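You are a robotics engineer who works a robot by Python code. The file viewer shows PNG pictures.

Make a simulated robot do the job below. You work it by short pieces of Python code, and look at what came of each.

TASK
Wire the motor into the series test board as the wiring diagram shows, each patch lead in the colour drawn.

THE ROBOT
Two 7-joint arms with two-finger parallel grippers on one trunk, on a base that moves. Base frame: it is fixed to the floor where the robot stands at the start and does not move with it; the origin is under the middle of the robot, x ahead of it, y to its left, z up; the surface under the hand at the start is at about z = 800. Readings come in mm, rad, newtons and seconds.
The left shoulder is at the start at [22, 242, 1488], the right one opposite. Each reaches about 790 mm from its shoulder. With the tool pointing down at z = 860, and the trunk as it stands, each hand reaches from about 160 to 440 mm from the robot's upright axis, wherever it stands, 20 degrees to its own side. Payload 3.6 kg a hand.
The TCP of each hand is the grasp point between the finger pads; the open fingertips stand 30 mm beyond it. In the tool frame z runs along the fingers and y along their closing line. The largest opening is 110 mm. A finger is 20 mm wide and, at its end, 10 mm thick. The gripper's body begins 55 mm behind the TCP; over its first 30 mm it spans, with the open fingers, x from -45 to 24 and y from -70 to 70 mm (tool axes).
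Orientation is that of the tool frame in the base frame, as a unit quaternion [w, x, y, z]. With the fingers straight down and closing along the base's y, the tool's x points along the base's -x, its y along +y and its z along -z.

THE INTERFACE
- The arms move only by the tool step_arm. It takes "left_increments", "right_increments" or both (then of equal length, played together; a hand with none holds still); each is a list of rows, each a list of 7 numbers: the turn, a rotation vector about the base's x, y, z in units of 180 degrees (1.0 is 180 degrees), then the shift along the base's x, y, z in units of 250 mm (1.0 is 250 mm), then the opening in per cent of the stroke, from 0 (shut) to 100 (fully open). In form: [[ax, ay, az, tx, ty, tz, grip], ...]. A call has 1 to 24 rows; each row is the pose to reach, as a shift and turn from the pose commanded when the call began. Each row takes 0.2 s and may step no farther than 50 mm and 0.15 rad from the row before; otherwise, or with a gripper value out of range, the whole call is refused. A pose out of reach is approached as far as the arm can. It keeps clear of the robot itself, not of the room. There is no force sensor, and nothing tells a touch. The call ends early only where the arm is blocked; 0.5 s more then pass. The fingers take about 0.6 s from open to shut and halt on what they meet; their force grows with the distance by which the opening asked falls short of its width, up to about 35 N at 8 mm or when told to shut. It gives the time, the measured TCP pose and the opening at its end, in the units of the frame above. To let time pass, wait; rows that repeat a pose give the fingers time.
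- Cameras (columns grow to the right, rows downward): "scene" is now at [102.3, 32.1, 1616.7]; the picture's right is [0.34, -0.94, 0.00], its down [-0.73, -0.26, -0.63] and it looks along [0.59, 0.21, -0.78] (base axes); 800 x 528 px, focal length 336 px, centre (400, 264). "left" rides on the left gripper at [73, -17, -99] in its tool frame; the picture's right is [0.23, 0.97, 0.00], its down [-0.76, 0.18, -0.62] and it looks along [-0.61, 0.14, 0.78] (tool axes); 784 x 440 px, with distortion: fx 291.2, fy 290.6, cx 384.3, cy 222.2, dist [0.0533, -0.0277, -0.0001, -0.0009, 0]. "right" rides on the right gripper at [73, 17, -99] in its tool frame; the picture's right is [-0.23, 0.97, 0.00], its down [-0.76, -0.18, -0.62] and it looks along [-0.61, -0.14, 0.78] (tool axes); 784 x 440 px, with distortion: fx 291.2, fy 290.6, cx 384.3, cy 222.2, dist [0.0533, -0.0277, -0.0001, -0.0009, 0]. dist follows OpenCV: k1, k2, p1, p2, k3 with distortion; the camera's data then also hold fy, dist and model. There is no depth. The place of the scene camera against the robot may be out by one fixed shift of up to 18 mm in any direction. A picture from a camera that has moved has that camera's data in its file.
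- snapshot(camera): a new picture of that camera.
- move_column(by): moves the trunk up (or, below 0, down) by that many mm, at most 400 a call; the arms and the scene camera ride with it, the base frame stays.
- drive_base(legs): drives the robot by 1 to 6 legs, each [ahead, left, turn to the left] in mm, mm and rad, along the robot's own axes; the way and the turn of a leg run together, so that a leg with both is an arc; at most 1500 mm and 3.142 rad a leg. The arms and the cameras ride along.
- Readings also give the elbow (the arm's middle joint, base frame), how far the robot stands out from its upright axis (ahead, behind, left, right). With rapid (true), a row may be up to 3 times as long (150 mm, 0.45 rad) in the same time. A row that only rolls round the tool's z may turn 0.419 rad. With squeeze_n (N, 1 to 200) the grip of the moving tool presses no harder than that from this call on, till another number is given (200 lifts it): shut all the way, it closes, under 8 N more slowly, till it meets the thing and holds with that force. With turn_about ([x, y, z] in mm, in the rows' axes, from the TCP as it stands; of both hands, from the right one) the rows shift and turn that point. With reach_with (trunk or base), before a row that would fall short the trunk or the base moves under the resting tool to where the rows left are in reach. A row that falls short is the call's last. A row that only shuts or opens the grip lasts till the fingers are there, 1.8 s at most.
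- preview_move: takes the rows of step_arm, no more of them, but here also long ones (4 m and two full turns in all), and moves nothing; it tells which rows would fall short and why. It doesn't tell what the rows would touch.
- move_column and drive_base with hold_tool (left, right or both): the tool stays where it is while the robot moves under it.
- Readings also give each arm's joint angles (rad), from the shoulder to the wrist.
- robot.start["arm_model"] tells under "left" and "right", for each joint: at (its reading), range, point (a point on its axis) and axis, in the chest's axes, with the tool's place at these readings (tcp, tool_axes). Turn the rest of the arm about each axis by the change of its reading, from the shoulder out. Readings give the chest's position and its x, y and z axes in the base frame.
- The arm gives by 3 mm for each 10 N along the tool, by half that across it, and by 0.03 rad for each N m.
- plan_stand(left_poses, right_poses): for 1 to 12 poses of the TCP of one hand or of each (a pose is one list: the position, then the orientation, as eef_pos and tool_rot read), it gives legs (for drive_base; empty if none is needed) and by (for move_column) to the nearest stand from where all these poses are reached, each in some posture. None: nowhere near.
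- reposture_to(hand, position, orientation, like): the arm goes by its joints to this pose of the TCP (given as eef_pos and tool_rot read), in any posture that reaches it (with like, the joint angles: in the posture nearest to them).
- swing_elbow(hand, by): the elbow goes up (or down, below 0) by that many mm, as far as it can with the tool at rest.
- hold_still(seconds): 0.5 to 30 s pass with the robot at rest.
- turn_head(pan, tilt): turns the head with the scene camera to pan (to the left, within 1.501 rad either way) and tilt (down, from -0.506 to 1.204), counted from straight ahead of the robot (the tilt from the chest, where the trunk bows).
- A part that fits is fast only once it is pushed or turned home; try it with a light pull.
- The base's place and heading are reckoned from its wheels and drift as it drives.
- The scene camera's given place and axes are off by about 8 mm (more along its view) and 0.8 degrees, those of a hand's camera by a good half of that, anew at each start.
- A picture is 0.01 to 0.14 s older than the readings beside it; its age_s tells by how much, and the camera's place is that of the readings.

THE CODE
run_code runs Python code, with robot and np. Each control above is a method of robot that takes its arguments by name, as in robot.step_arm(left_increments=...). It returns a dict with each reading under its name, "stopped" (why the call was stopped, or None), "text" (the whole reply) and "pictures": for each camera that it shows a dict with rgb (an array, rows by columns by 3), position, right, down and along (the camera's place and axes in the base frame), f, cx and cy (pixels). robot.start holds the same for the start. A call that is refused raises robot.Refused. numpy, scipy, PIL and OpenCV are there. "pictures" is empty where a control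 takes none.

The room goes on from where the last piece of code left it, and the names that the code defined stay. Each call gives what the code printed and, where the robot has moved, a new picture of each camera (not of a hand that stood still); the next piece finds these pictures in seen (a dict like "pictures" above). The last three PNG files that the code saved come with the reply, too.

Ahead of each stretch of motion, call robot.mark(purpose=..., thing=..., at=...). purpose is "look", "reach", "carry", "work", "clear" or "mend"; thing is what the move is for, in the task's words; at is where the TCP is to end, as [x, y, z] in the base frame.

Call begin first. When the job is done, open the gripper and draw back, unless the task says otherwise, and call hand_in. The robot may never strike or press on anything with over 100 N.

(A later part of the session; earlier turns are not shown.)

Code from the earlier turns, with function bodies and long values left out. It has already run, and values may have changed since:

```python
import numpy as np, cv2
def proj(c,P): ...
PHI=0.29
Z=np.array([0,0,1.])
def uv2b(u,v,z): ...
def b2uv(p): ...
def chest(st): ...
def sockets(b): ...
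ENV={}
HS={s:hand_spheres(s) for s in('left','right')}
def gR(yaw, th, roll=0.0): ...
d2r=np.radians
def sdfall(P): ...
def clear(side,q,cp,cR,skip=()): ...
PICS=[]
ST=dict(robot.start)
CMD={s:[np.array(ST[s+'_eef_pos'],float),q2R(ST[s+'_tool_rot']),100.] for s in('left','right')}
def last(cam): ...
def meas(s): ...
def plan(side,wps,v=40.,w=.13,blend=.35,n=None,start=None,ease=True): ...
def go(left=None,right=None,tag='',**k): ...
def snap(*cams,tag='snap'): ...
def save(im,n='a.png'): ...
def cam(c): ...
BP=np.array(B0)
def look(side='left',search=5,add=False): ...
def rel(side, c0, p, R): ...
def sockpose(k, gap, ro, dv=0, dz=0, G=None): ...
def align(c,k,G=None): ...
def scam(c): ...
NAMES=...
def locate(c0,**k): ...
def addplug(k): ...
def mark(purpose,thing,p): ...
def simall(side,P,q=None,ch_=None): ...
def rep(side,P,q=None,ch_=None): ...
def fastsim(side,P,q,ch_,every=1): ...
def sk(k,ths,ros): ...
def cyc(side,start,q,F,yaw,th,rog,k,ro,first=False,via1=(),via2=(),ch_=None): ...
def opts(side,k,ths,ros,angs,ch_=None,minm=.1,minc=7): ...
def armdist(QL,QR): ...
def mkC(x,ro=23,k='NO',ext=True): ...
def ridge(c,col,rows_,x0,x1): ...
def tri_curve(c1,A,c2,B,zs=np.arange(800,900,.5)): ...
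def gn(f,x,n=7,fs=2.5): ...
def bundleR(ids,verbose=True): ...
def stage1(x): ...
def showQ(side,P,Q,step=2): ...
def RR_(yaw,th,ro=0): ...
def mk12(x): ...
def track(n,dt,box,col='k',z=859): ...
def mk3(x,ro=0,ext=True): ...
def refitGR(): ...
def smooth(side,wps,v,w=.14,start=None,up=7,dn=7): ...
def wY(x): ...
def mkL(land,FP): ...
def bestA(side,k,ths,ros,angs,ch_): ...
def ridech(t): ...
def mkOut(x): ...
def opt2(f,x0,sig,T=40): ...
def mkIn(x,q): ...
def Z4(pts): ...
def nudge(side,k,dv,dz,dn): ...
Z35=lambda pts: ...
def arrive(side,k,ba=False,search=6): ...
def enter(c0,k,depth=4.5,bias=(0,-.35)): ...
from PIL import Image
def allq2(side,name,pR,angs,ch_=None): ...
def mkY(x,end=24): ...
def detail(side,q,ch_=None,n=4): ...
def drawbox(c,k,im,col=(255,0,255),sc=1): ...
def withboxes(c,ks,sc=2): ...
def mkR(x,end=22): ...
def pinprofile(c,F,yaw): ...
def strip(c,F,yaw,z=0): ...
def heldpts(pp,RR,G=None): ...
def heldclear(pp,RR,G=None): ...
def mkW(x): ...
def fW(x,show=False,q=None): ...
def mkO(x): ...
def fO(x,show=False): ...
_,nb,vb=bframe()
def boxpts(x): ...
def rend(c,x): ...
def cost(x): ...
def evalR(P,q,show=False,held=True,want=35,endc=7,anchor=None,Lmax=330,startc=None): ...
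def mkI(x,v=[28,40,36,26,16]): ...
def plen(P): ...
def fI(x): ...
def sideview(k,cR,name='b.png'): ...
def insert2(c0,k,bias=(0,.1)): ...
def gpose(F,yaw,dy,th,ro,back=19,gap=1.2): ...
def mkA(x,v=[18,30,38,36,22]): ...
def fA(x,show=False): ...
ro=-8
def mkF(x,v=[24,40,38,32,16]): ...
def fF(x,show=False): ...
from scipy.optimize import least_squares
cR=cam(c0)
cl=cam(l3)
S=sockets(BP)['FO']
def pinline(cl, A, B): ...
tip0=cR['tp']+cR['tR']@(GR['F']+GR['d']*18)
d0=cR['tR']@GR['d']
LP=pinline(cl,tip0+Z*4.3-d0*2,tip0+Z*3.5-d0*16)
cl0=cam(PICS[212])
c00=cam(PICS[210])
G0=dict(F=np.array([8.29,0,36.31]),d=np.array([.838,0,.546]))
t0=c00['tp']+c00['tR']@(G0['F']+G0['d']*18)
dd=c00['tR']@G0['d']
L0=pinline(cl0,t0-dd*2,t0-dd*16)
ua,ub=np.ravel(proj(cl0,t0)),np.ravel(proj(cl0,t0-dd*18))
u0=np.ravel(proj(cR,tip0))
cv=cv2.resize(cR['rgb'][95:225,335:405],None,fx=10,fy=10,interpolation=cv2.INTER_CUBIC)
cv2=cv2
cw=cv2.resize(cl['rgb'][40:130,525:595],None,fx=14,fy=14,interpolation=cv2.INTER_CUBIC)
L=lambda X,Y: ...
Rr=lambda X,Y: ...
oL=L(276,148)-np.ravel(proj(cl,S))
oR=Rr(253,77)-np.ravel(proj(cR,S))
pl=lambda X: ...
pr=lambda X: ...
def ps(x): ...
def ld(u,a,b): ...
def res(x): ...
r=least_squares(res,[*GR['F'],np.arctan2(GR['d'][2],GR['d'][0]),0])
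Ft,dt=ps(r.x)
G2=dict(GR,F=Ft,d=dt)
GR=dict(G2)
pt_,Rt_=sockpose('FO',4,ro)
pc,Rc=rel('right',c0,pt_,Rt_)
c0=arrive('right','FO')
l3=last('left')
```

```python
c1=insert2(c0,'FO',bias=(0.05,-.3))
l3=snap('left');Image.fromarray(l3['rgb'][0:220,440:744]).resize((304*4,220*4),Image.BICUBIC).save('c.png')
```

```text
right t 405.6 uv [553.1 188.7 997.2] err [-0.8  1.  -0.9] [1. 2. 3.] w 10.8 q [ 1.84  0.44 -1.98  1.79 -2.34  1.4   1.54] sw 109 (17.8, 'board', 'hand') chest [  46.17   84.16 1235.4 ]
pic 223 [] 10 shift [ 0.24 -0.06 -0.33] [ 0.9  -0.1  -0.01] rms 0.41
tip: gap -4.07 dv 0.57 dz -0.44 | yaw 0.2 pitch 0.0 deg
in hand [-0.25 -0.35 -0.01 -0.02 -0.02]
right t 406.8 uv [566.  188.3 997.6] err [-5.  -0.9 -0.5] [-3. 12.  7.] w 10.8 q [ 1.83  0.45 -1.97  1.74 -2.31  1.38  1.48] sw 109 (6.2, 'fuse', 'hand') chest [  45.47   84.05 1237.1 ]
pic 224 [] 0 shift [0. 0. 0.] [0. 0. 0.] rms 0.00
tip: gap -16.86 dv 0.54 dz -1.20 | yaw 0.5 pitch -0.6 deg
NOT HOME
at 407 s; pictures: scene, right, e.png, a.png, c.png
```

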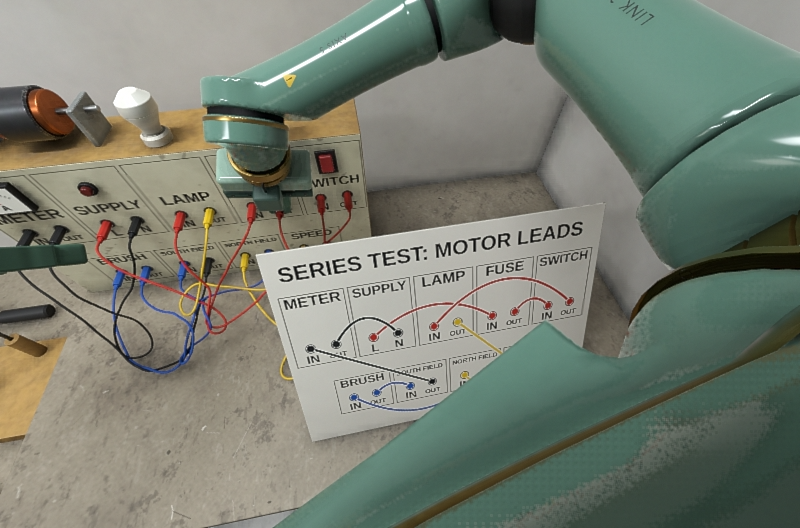

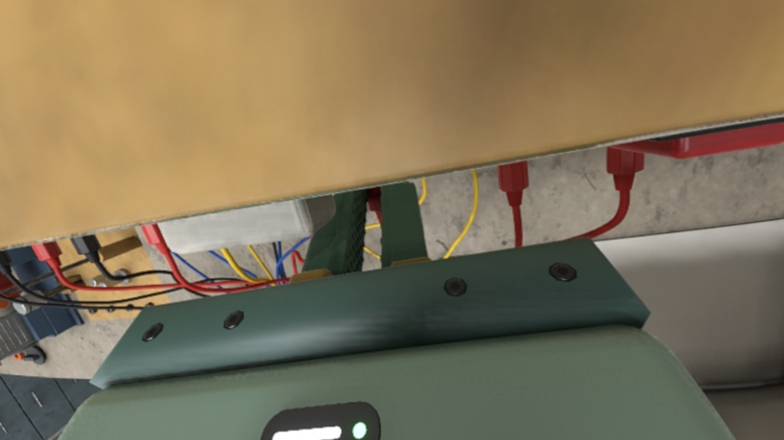

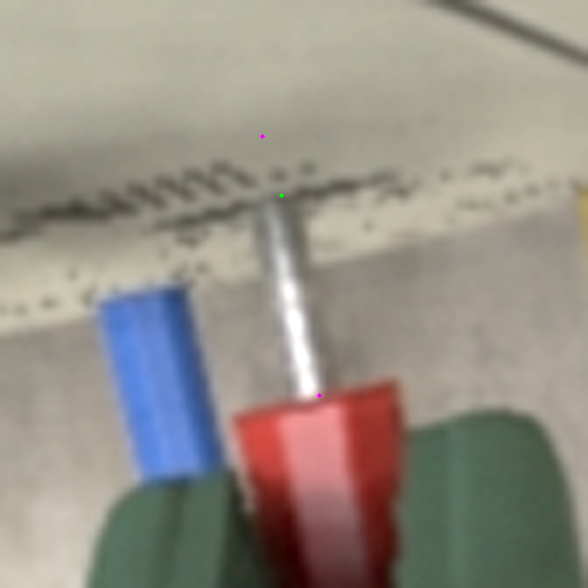

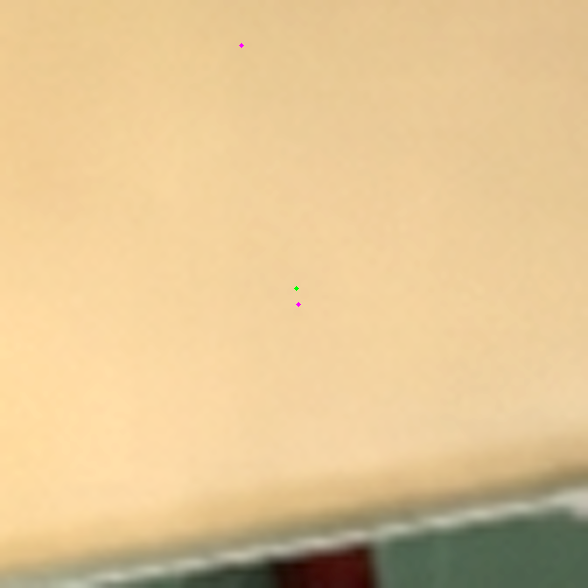

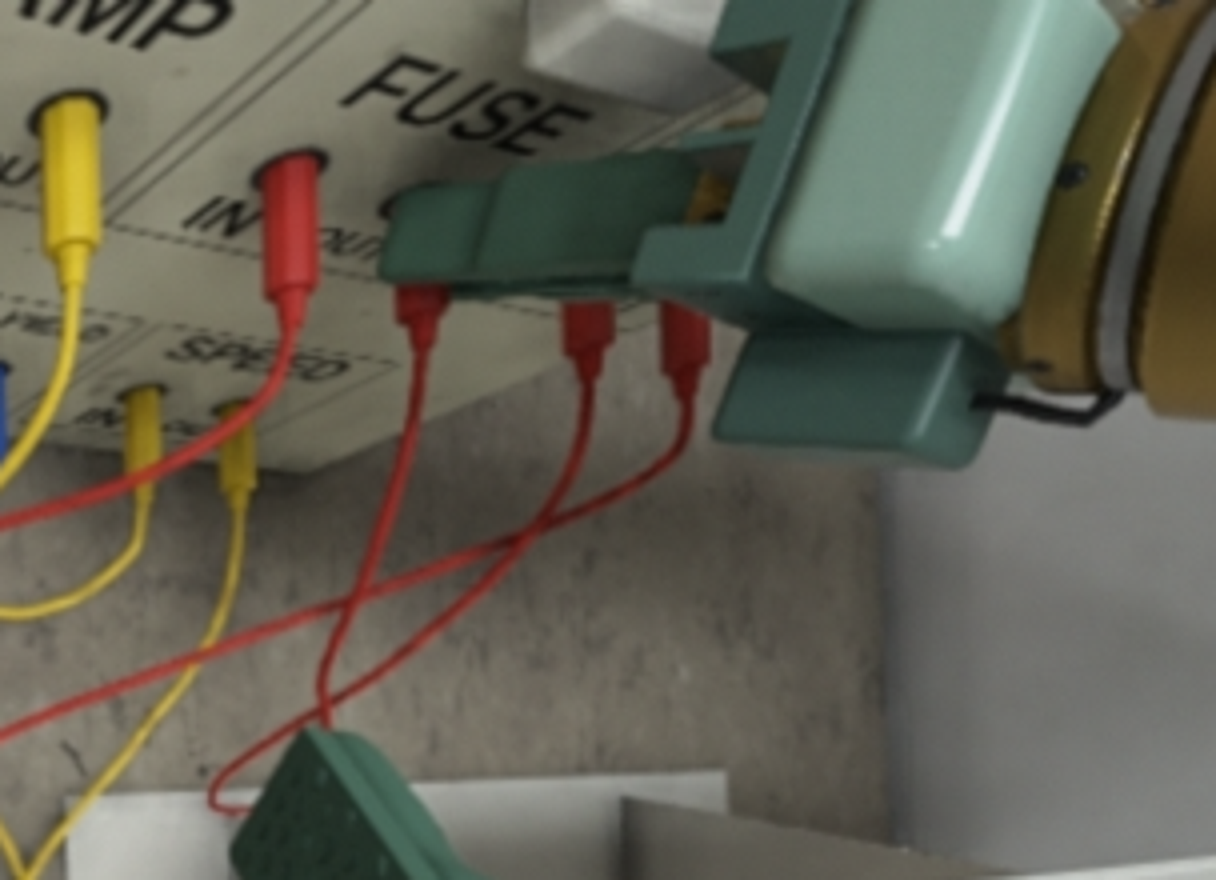

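```python
p,R,_=CMD['right']
go(right=[(p-nb*3,R,0),(p-nb*5,R,0)],tag='pull')
def plugstrip(c,k,w=13):
    # picture laid on the plane through the socket's axis that faces the camera
    S=sockets(BP)[k];v=S-nb*20-c['position'];n=np.cross(nb,v);n/=np.linalg.norm(n)
    a=np.arange(10,-48,-.1);l=np.arange(-w,w,.1);X=S+a[:,None,None]*nb+l[None,:,None]*n
    uv=np.asarray(proj(c,X.reshape(-1,3))).reshape(len(a),len(l),2).astype(np.float32);im=cv2.remap(c['rgb'],uv[...,0],uv[...,1],cv2.INTER_CUBIC)
    im=np.clip(im*1.25,0,255).astype(np.uint8)
    for x in(0,-29.9,-38): im[int((10-x)*10),::4]=(0,255,255)
    cv2.putText(im,k,(4,24),0,.8,(255,255,255),2);return im
l4=look('left');cl=locate(l4);save(np.hstack([plugstrip(cl,k) for k in('LI','LO','FI','FO','WI','WO')]),'a.png')
```

```text
right t 407.3 uv [565.7 188.3 997.2] err [-0.5  0.5 -0.9] [4. 4. 8.] w 10.8 q [ 1.83  0.45 -1.97  1.75 -2.33  1.38  1.5 ] sw 109 (7.1, 'fuse', 'hand') chest [  47.07   84.27 1235.4 ]
pic 226 [] 4 shift [ 0.59 -0.2   0.05] [-0.38 -1.   -1.05] rms 0.45
at 407 s; pictures: scene, a.png
```

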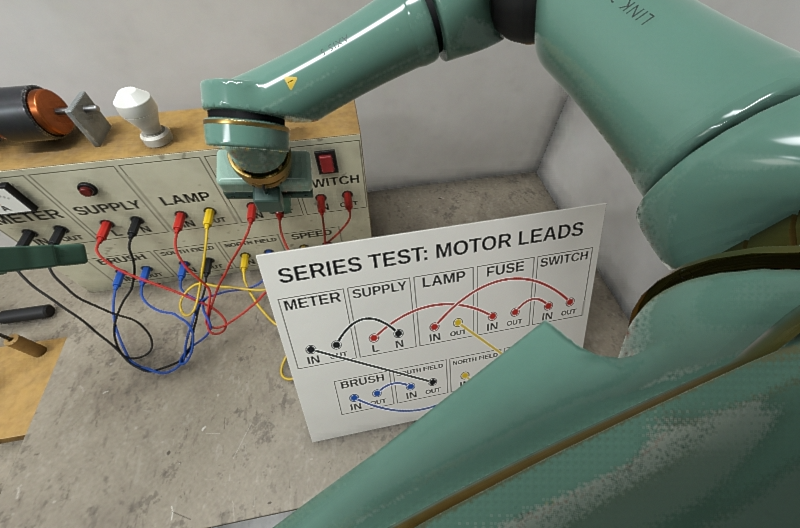

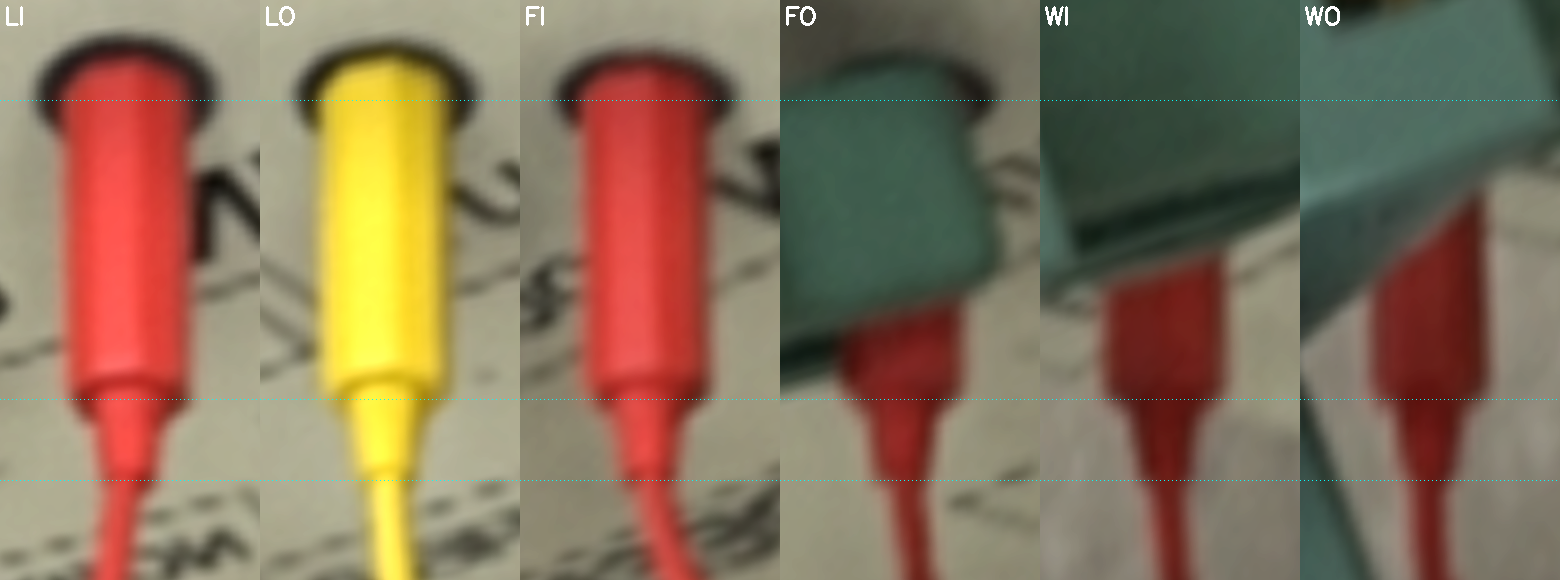

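```python
addplug('FO');ch=chest(ST);q0=np.array(ST['right_joint angles']);p,R,_=CMD['right']
def mkE(x,v=[16,26,40]):
    W=[(p-R[:,2]*18-nb*7,R,22),(uv2b(*x[:3]),gR(PHI+d2r(x[3]),d2r(x[4]),d2r(x[5])),22),(uv2b(*x[6:9]),gR(PHI+d2r(x[9]),d2r(x[10]),d2r(x[11])),100)]
    return plan('right',W,v=v,w=.13,start=[p,R,22])
def fE(x,show=False):
    P=mkE(x);q=fastsim('right',P,q0,ch)[-1][0];pp,RR,_=P[-1];tips=np.array([[0,b,a] for a in(26,-10,-45) for b in(-62,62)])@RR.T+pp
    ce=min(clear('right',q,*ch)[0],(sdfall(tips)-8).min())
    if show:print('end room',ce)
    return evalR(P,q0,show,held=False,want=32,startc=5)+max(75-ce,0)**2/40+((x[6:]-[480,40,1150,35,25,-5])**2/np.array([40,60,60,15,10,10])**2).sum()
xE=opt2(fE,[520,180,1060,3,18,-8, 480,40,1150,35,25,-5],[6,8,8,5,3,3,12,15,12,6,4,4],T=35);fE(xE,True)
```

```text
opt 314 evals 67.3 -> 18.4 [506.6, 179.3, 1037.0, 13.5, 18.8, -11.3, 480.3, 61.8, 1179.2, 30.7, 21.6, -1.9]
end room 74.8
0 [ 560.  187. 1005.] env (8.6, 'fuse', 'hand') held 5 cab 29 m 0.54 L 0 sw 109
1 [ 547.  185. 1017.] env (20.9, 'fuse', 'hand') held 13 cab 33 m 0.55 L 0 sw 109
2 [ 525.  182. 1028.] env (43.2, 'fuse', 'hand') held 26 cab 47 m 0.59 L 0 sw 107
3 [ 507.  172. 1045.] env (39.8, 'card', 'hand') held 49 cab 60 m 0.51 L 0 sw 106
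4 [ 500.  149. 1074.] env (54.9, 'card', 'hand') held 55 cab 80 m 0.42 L 0 sw 107
5 [ 494.  123. 1105.] env (76.7, 'card', 'hand') held 60 cab 110 m 0.35 L 0 sw 107
6 [ 488.   98. 1135.] env (91.6, 'card', 'hand') held 77 cab 140 m 0.29 L 0 sw 106
7 [ 483.   73. 1165.] env (86.2, 'wallr', 'upper') held 91 cab 172 m 0.25 L 0 sw 105
8 [ 480.   62. 1179.] env (74.8, 'wallr', 'upper') held 99 cab 187 m 0.24 L 0 sw 104
[ 2.36  0.9  -1.87  2.27 -1.93  1.61  0.8 ]
at 407 s; pictures: none, as the robot has not moved
```

```python
u_before=b2uv(meas('right')[0])[0]
go(right=[(p-nb*1.4,R,0)],tag='pull')
u_after=b2uv(meas('right')[0])[0];print(u_before,u_after)
l4=look('left');cl=locate(l4);save(np.hstack([plugstrip(cl,k) for k in('FI','FO','WI')]),'b.png')
if u_before-u_after<.7:
    p,R,_=CMD['right'];P=mkE(xE,v=[14,24,36]);rep('right',P)
    mark('clear','red patch lead',P[-1][0]);go(right=[(p,R,22)],tag='open');go(right=P,tag='rest')
    s5=snap('scene');Image.fromarray(s5['rgb'][130:420,0:400]).resize((400*4,290*4),Image.BICUBIC).save('a.png')
```

```text
right t 407.6 uv [565.7 188.3 997.1] err [ 0.8  0.9 -1. ] [5. 2. 8.] w 10.8 q [ 1.83  0.45 -1.97  1.75 -2.33  1.39  1.5 ] sw 109 (7.1, 'fuse', 'hand') chest [  47.27   84.27 1235.5 ]
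565.7465074281233 565.6502905042322
pic 227 [] 4 shift [ 0.56 -0.26  0.09] [-0.46 -0.97 -1.03] rms 0.47
10 rows; env (9.5, 'fuse', 'hand') 0 self 130 8 margin 0.24 err 0.0 q [ 2.36  0.9  -1.87  2.27 -1.93  1.61  0.8 ] sw 104
right t 408.3 uv [563.  187.4 997.7] err [-1.5 -0.7 -0.4] [ 5.  2. -3.] w 23.7 q [ 1.83  0.45 -1.97  1.76 -2.34  1.4   1.52] sw 109 (9.2, 'fuse', 'hand') chest [  46.97   83.97 1235.5 ]
right t 410.8 uv [ 481.4   62.6 1178.4] err [ 0.9  1.1 -0.8] [1. 6. 4.] w 109.8 q [ 2.36  0.9  -1.87  2.27 -1.92  1.61  0.79] sw 104 (74.6, 'wallr', 'upper') chest [  46.37   83.96 1236.5 ]
at 411 s; pictures: scene, right, b.png, a.png
```

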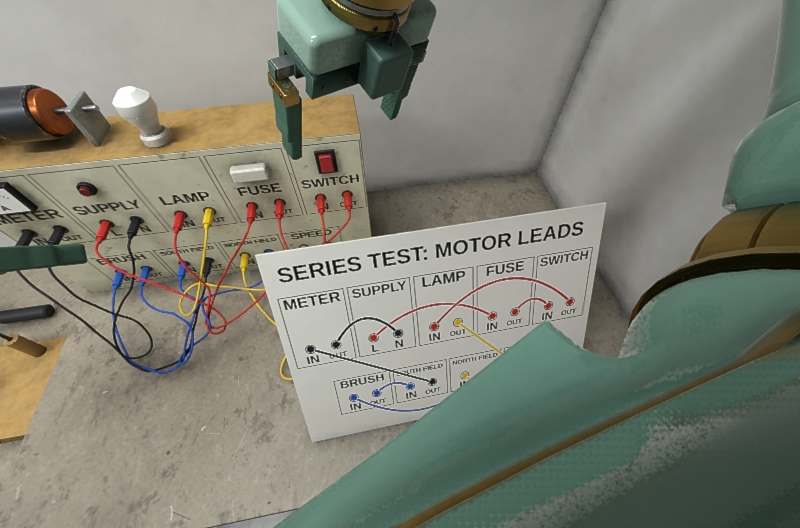

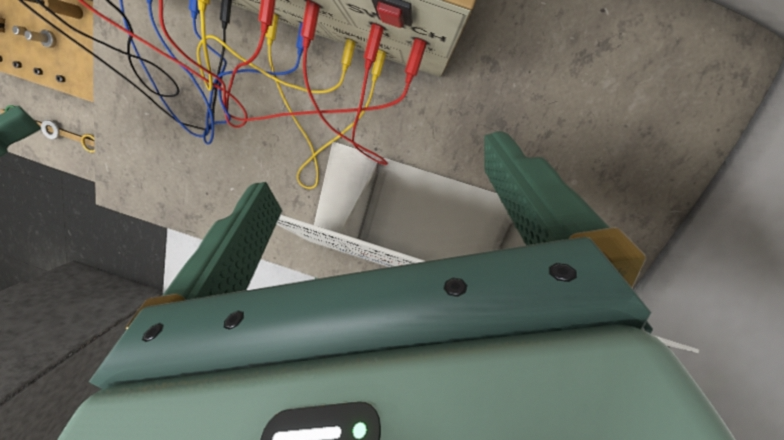

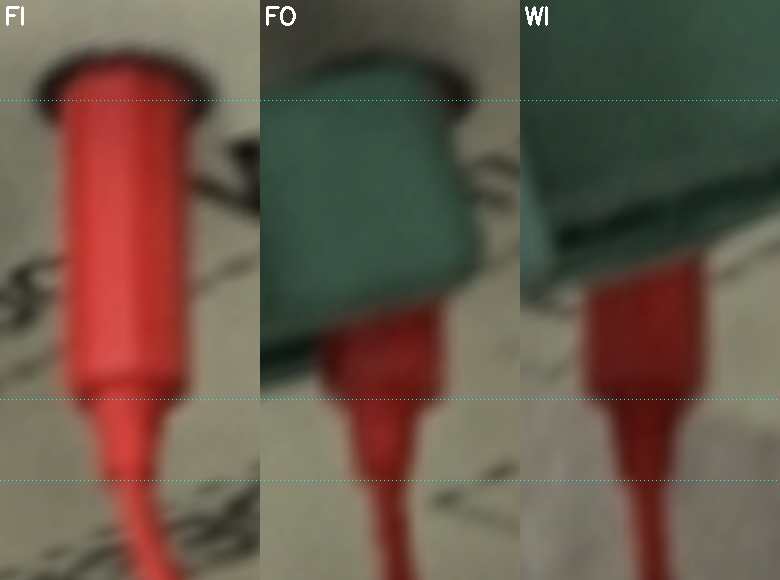

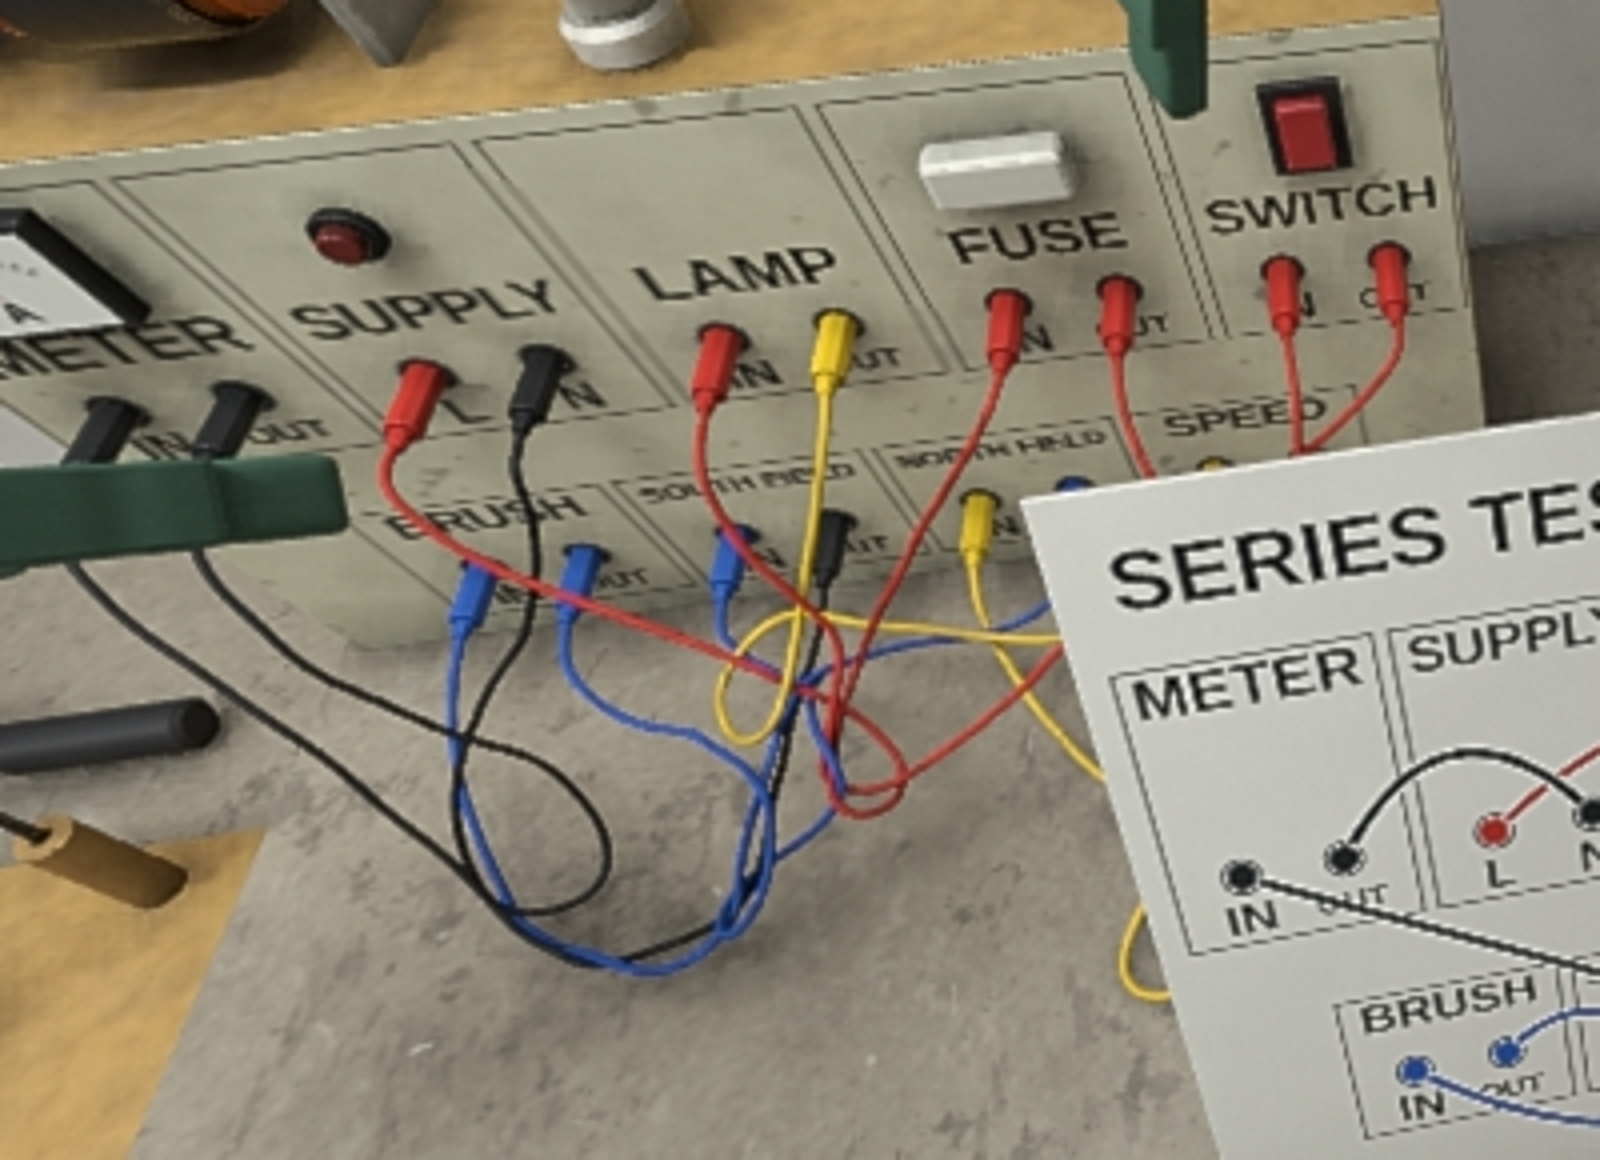

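```python
l5=look('left');cl=locate(l5);cs_=scam(s5)
up=['MI','MO','L','N','LI','LO','FI','FO','WI','WO'];lo=['BI','BO','SI','SO','NI','NO','PI','PO']
def row(c,ks): 
    r=np.hstack([plugstrip(c,k,11) for k in ks]);return np.pad(r,((0,0),(0,2200-r.shape[1]),(0,0)))
im=np.vstack([row(cl,up),row(cl,lo),row(cs_,up)]);save(cv2.resize(im,None,fx=.72,fy=.72,interpolation=cv2.INTER_AREA),'a.png')
save(cv2.resize(l5['rgb'][0:280,50:660],None,fx=2.6,fy=2.6,interpolation=cv2.INTER_CUBIC),'b.png')
# the best early view of the card, laid flat
C_,Rc_,h_=ENV['card'];best=[]
for pc_ in PICS:
    if pc_['cam']=='scene' and pc_['id']<60:
        c=scam(pc_);a=np.linspace(-1,1,900);b=np.linspace(1,-1,640);X=C_+a[None,:,None]*h_[0]*Rc_[:,0]+b[:,None,None]*h_[1]*Rc_[:,1]
        uv=np.asarray(proj(c,X.reshape(-1,3))).reshape(640,900,2).astype(np.float32);w=cv2.remap(c['rgb'],uv[...,0],uv[...,1],cv2.INTER_CUBIC)
        best.append((((w.min(2)>130)&(np.ptp(w,axis=2)<25)).mean(),pc_['id'],w))
best.sort(key=lambda x:-x[0]);print([(round(b[0],2),b[1]) for b in best[:5]]);save(cv2.resize(best[0][2],None,fx=1.5,fy=1.5),'c.png')
```

```text
pic 229 [] 4 shift [ 0.56 -0.22  0.03] [-0.4  -0.96 -1.07] rms 0.46
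[(np.float64(0.81), 0), (np.float64(0.81), 4), (np.float64(0.81), 8), (np.float64(0.81), 53), (np.float64(0.81), 44)]
at 411 s; pictures: a.png, b.png, c.png
```

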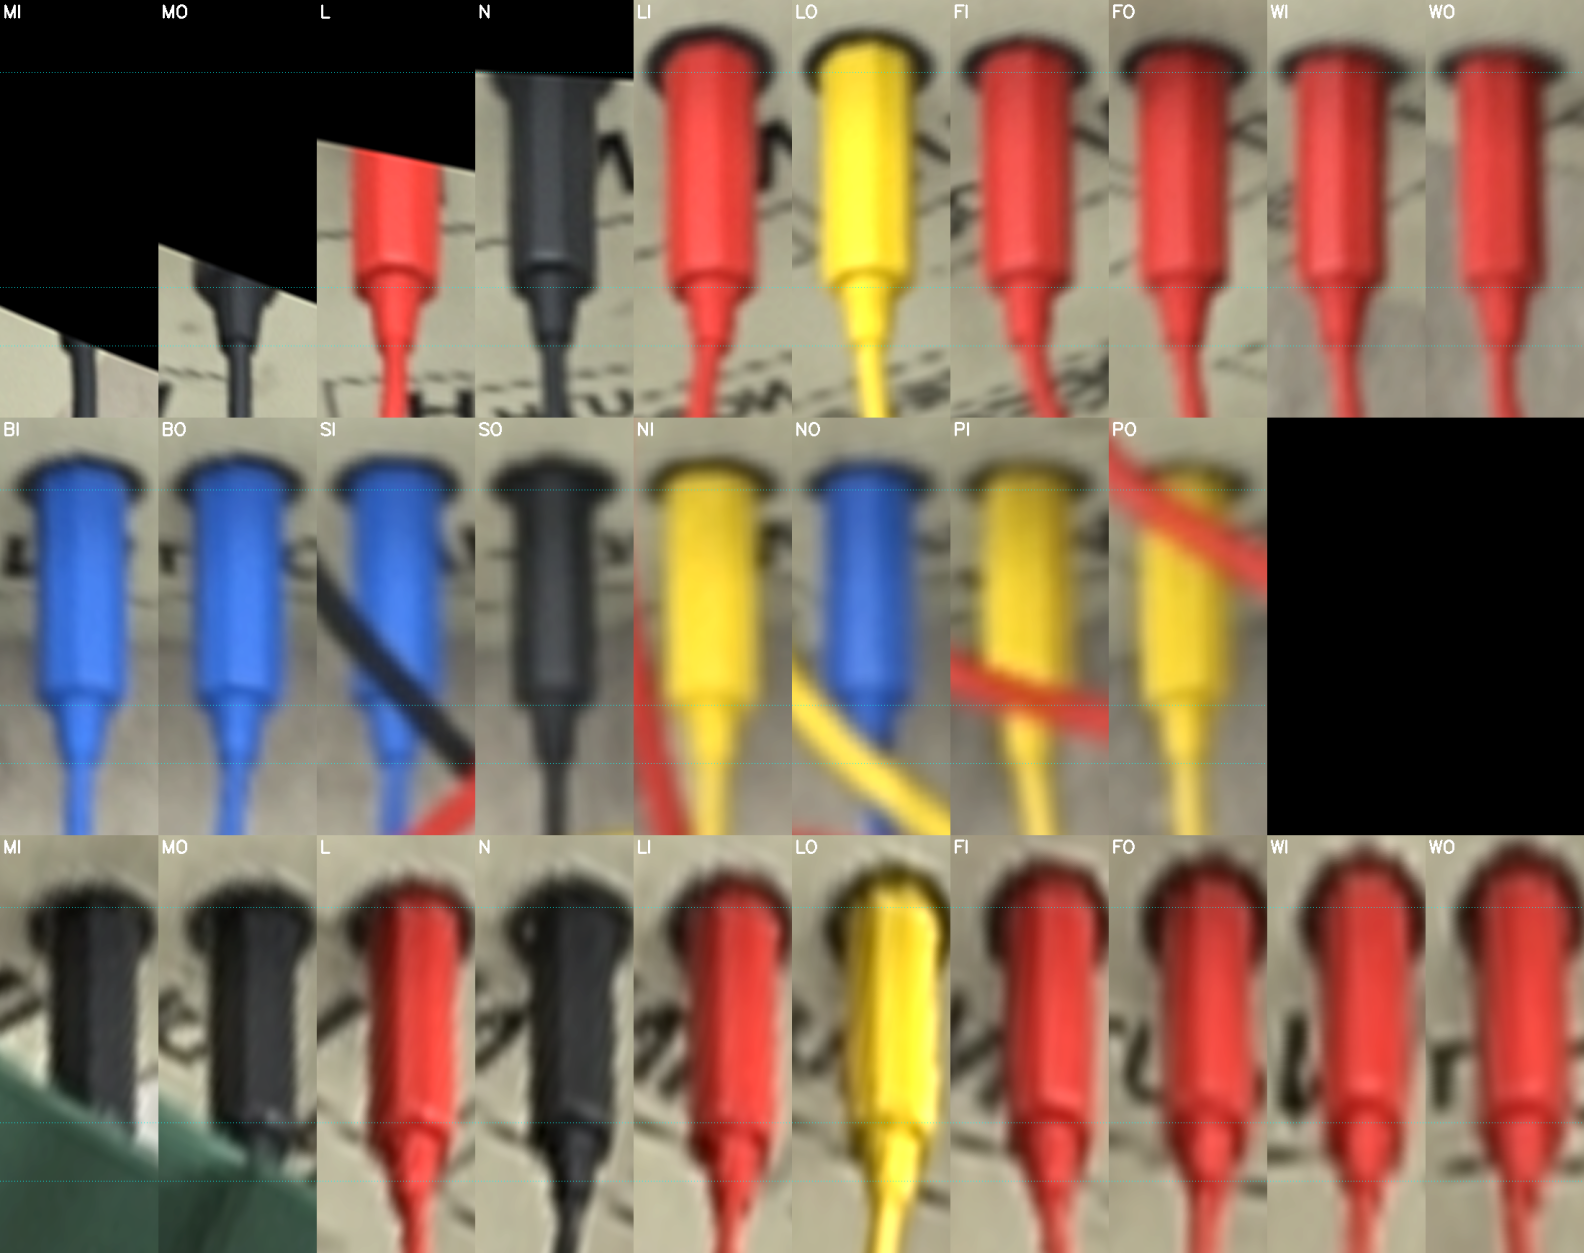

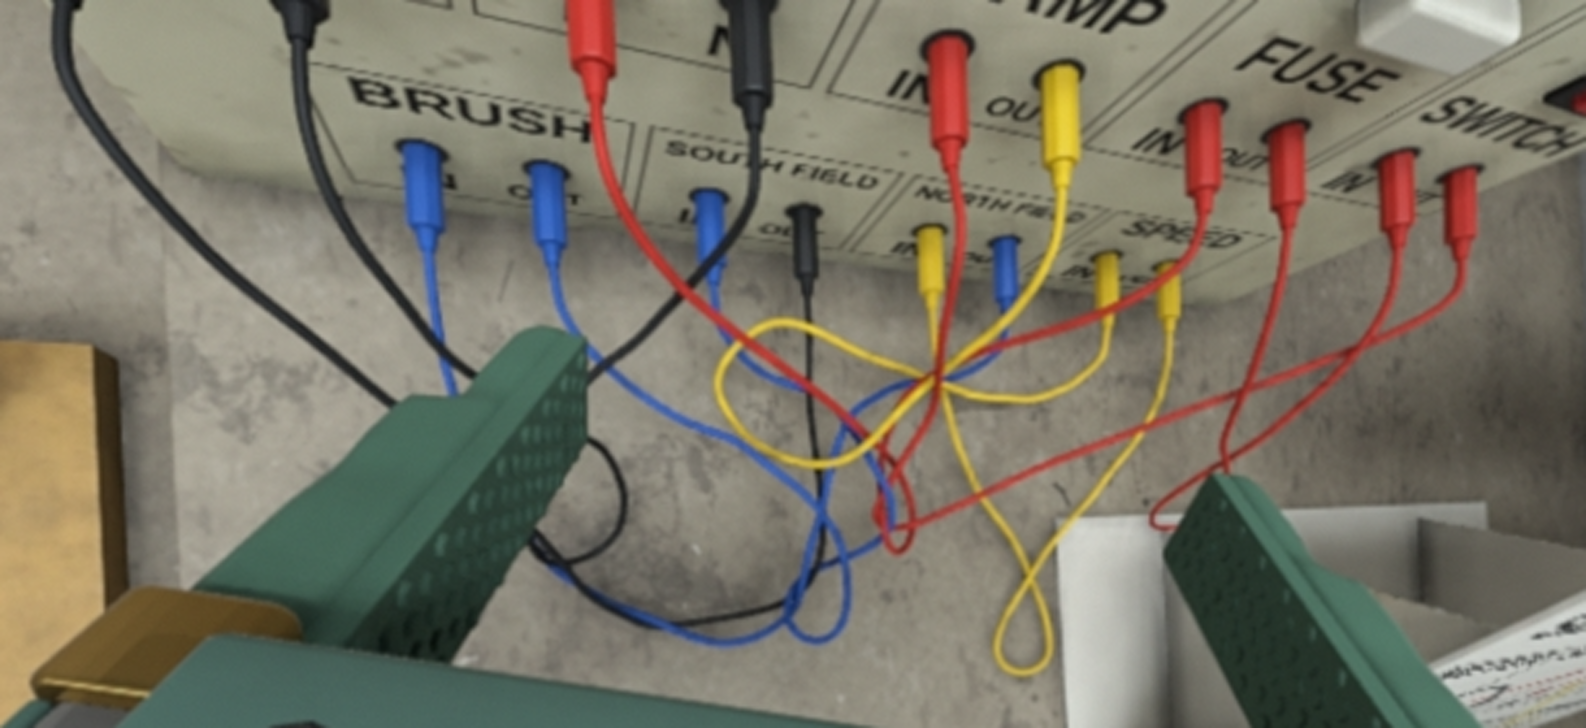

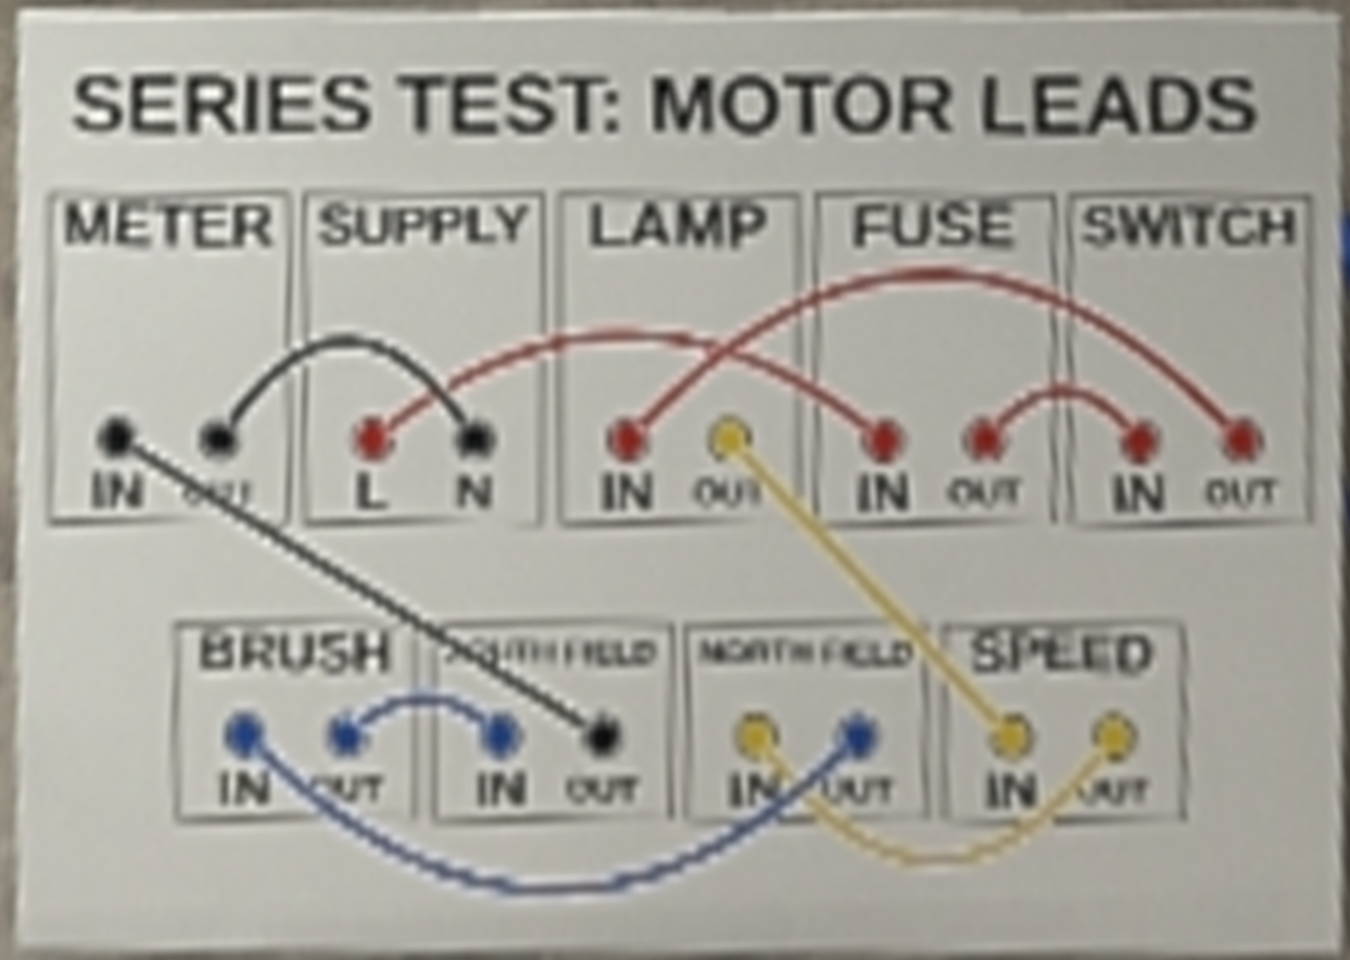

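```python
def avg(camn,n=6): return np.mean([robot.snapshot(camera=camn)['pictures'][camn]['rgb'] for _ in range(n)],0).astype(np.uint8)
A=avg('left');B=avg('right');C=avg('scene')
z=lambda im,x0,y0,x1,y1,s:np.clip(cv2.resize(im[y0:y1,x0:x1],None,fx=s,fy=s,interpolation=cv2.INTER_LANCZOS4)*1.15,0,255).astype(np.uint8)
save(z(A,290,105,450,265,8),'a.png');save(z(B,90,0,290,155,7),'b.png');save(z(C,100,270,240,385,10),'c.png')
```

```text
at 411 s; pictures: a.png, b.png, c.png
```

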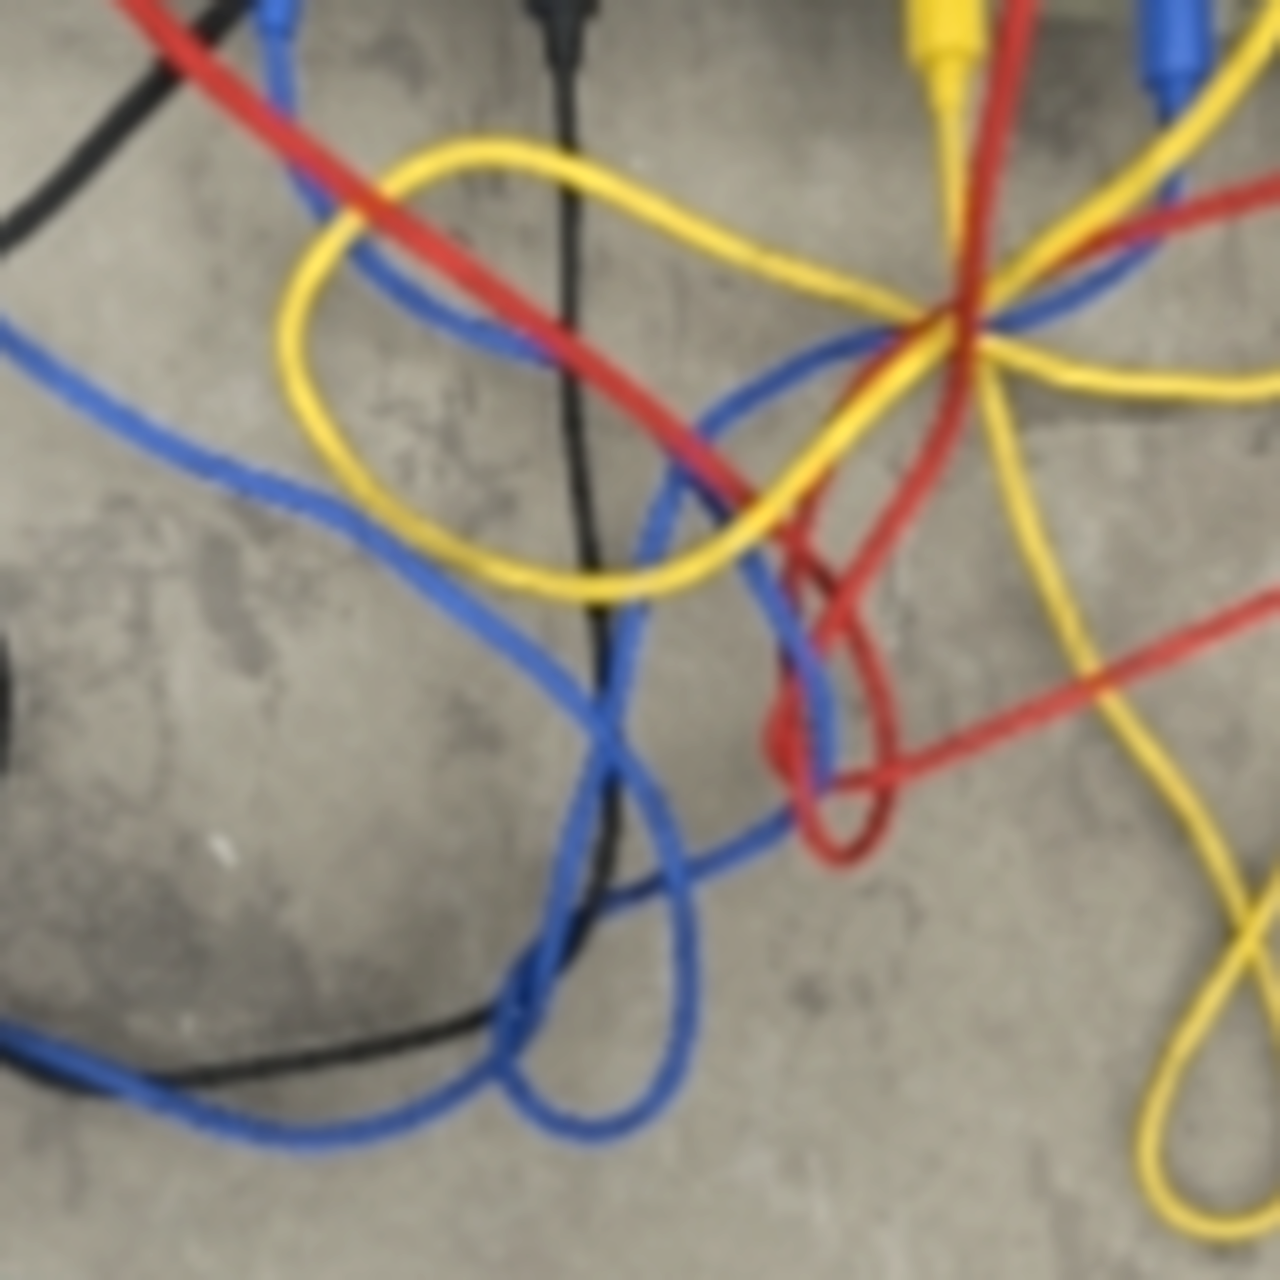

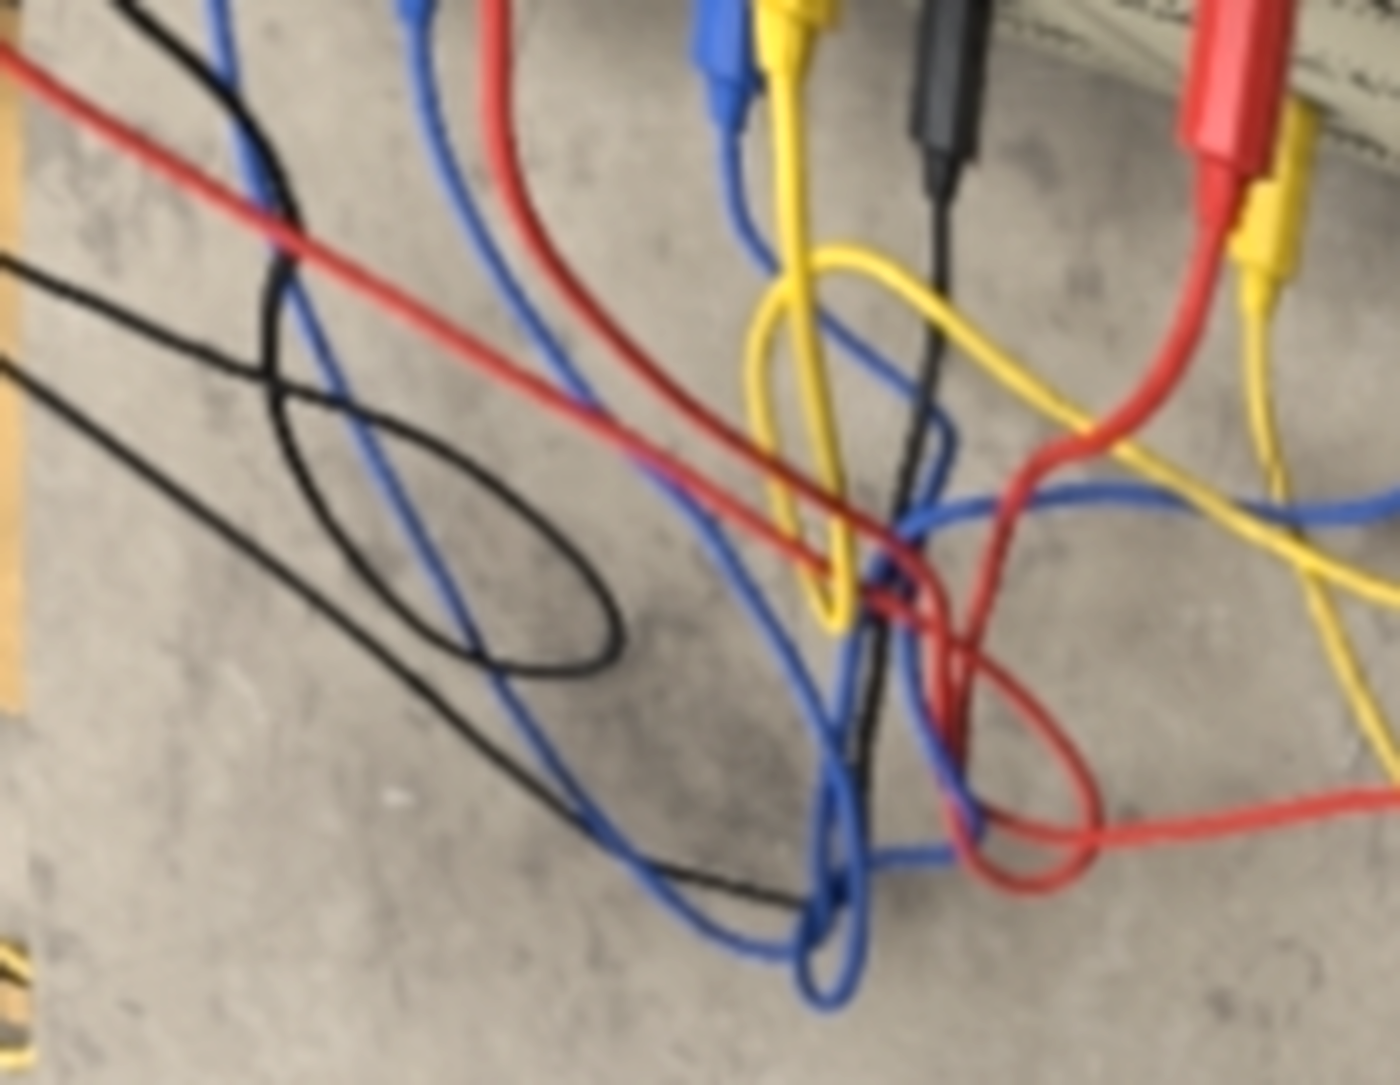

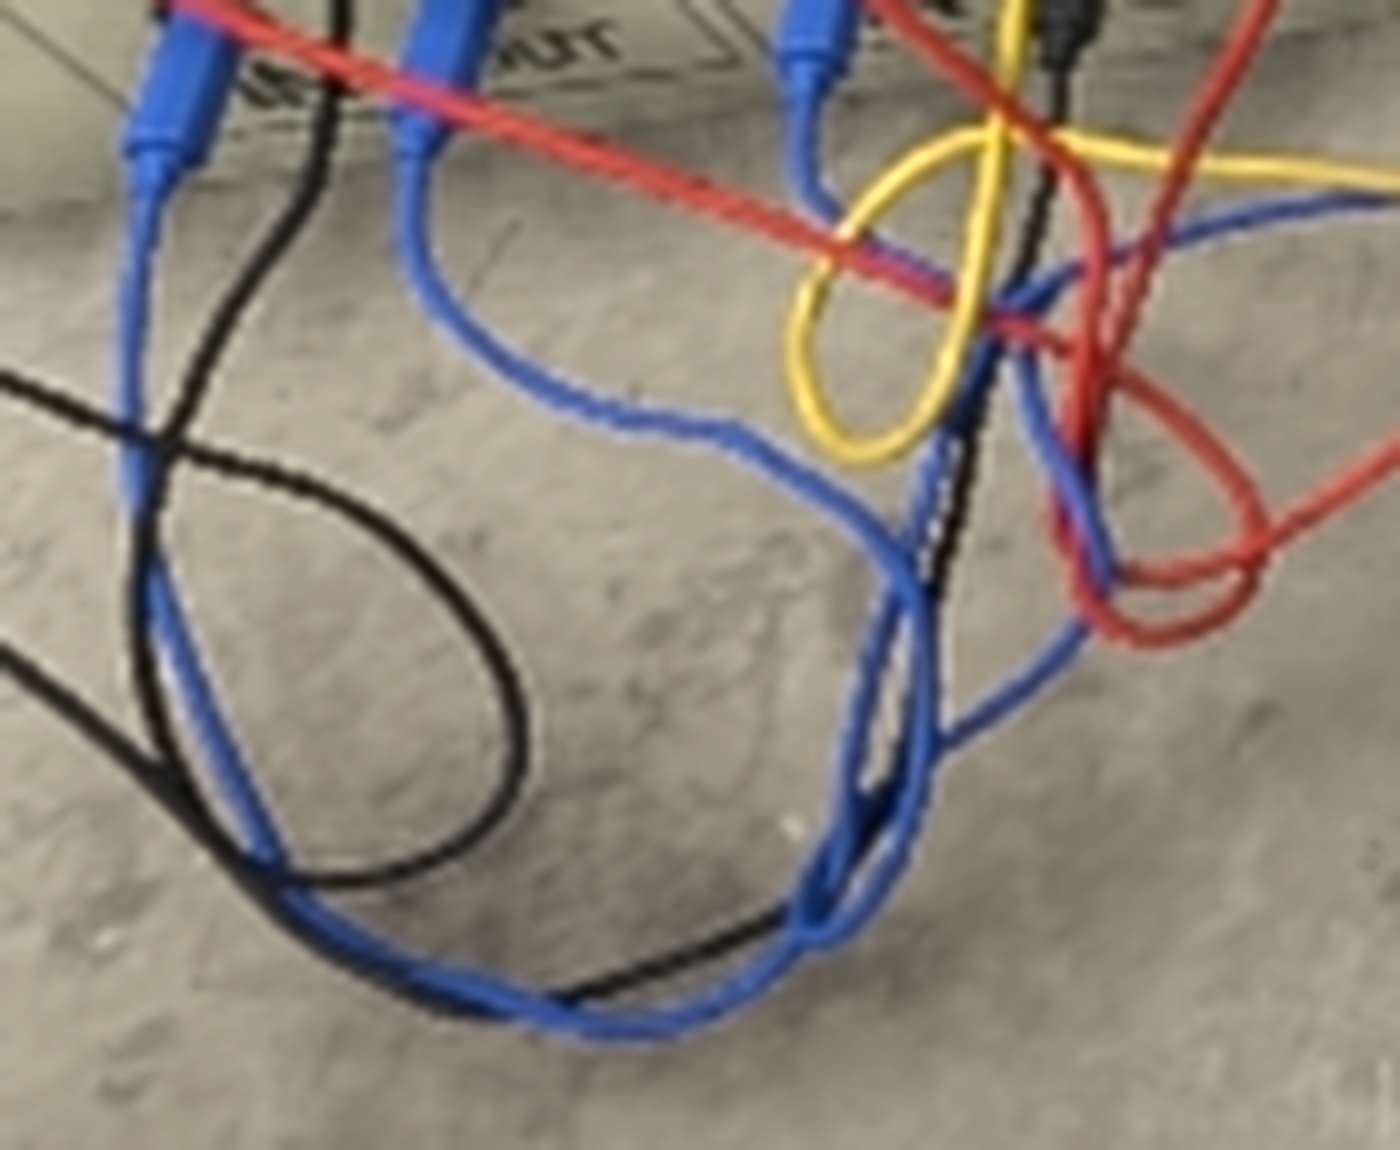

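Request:
hand_in()

```text
Handed in.
```

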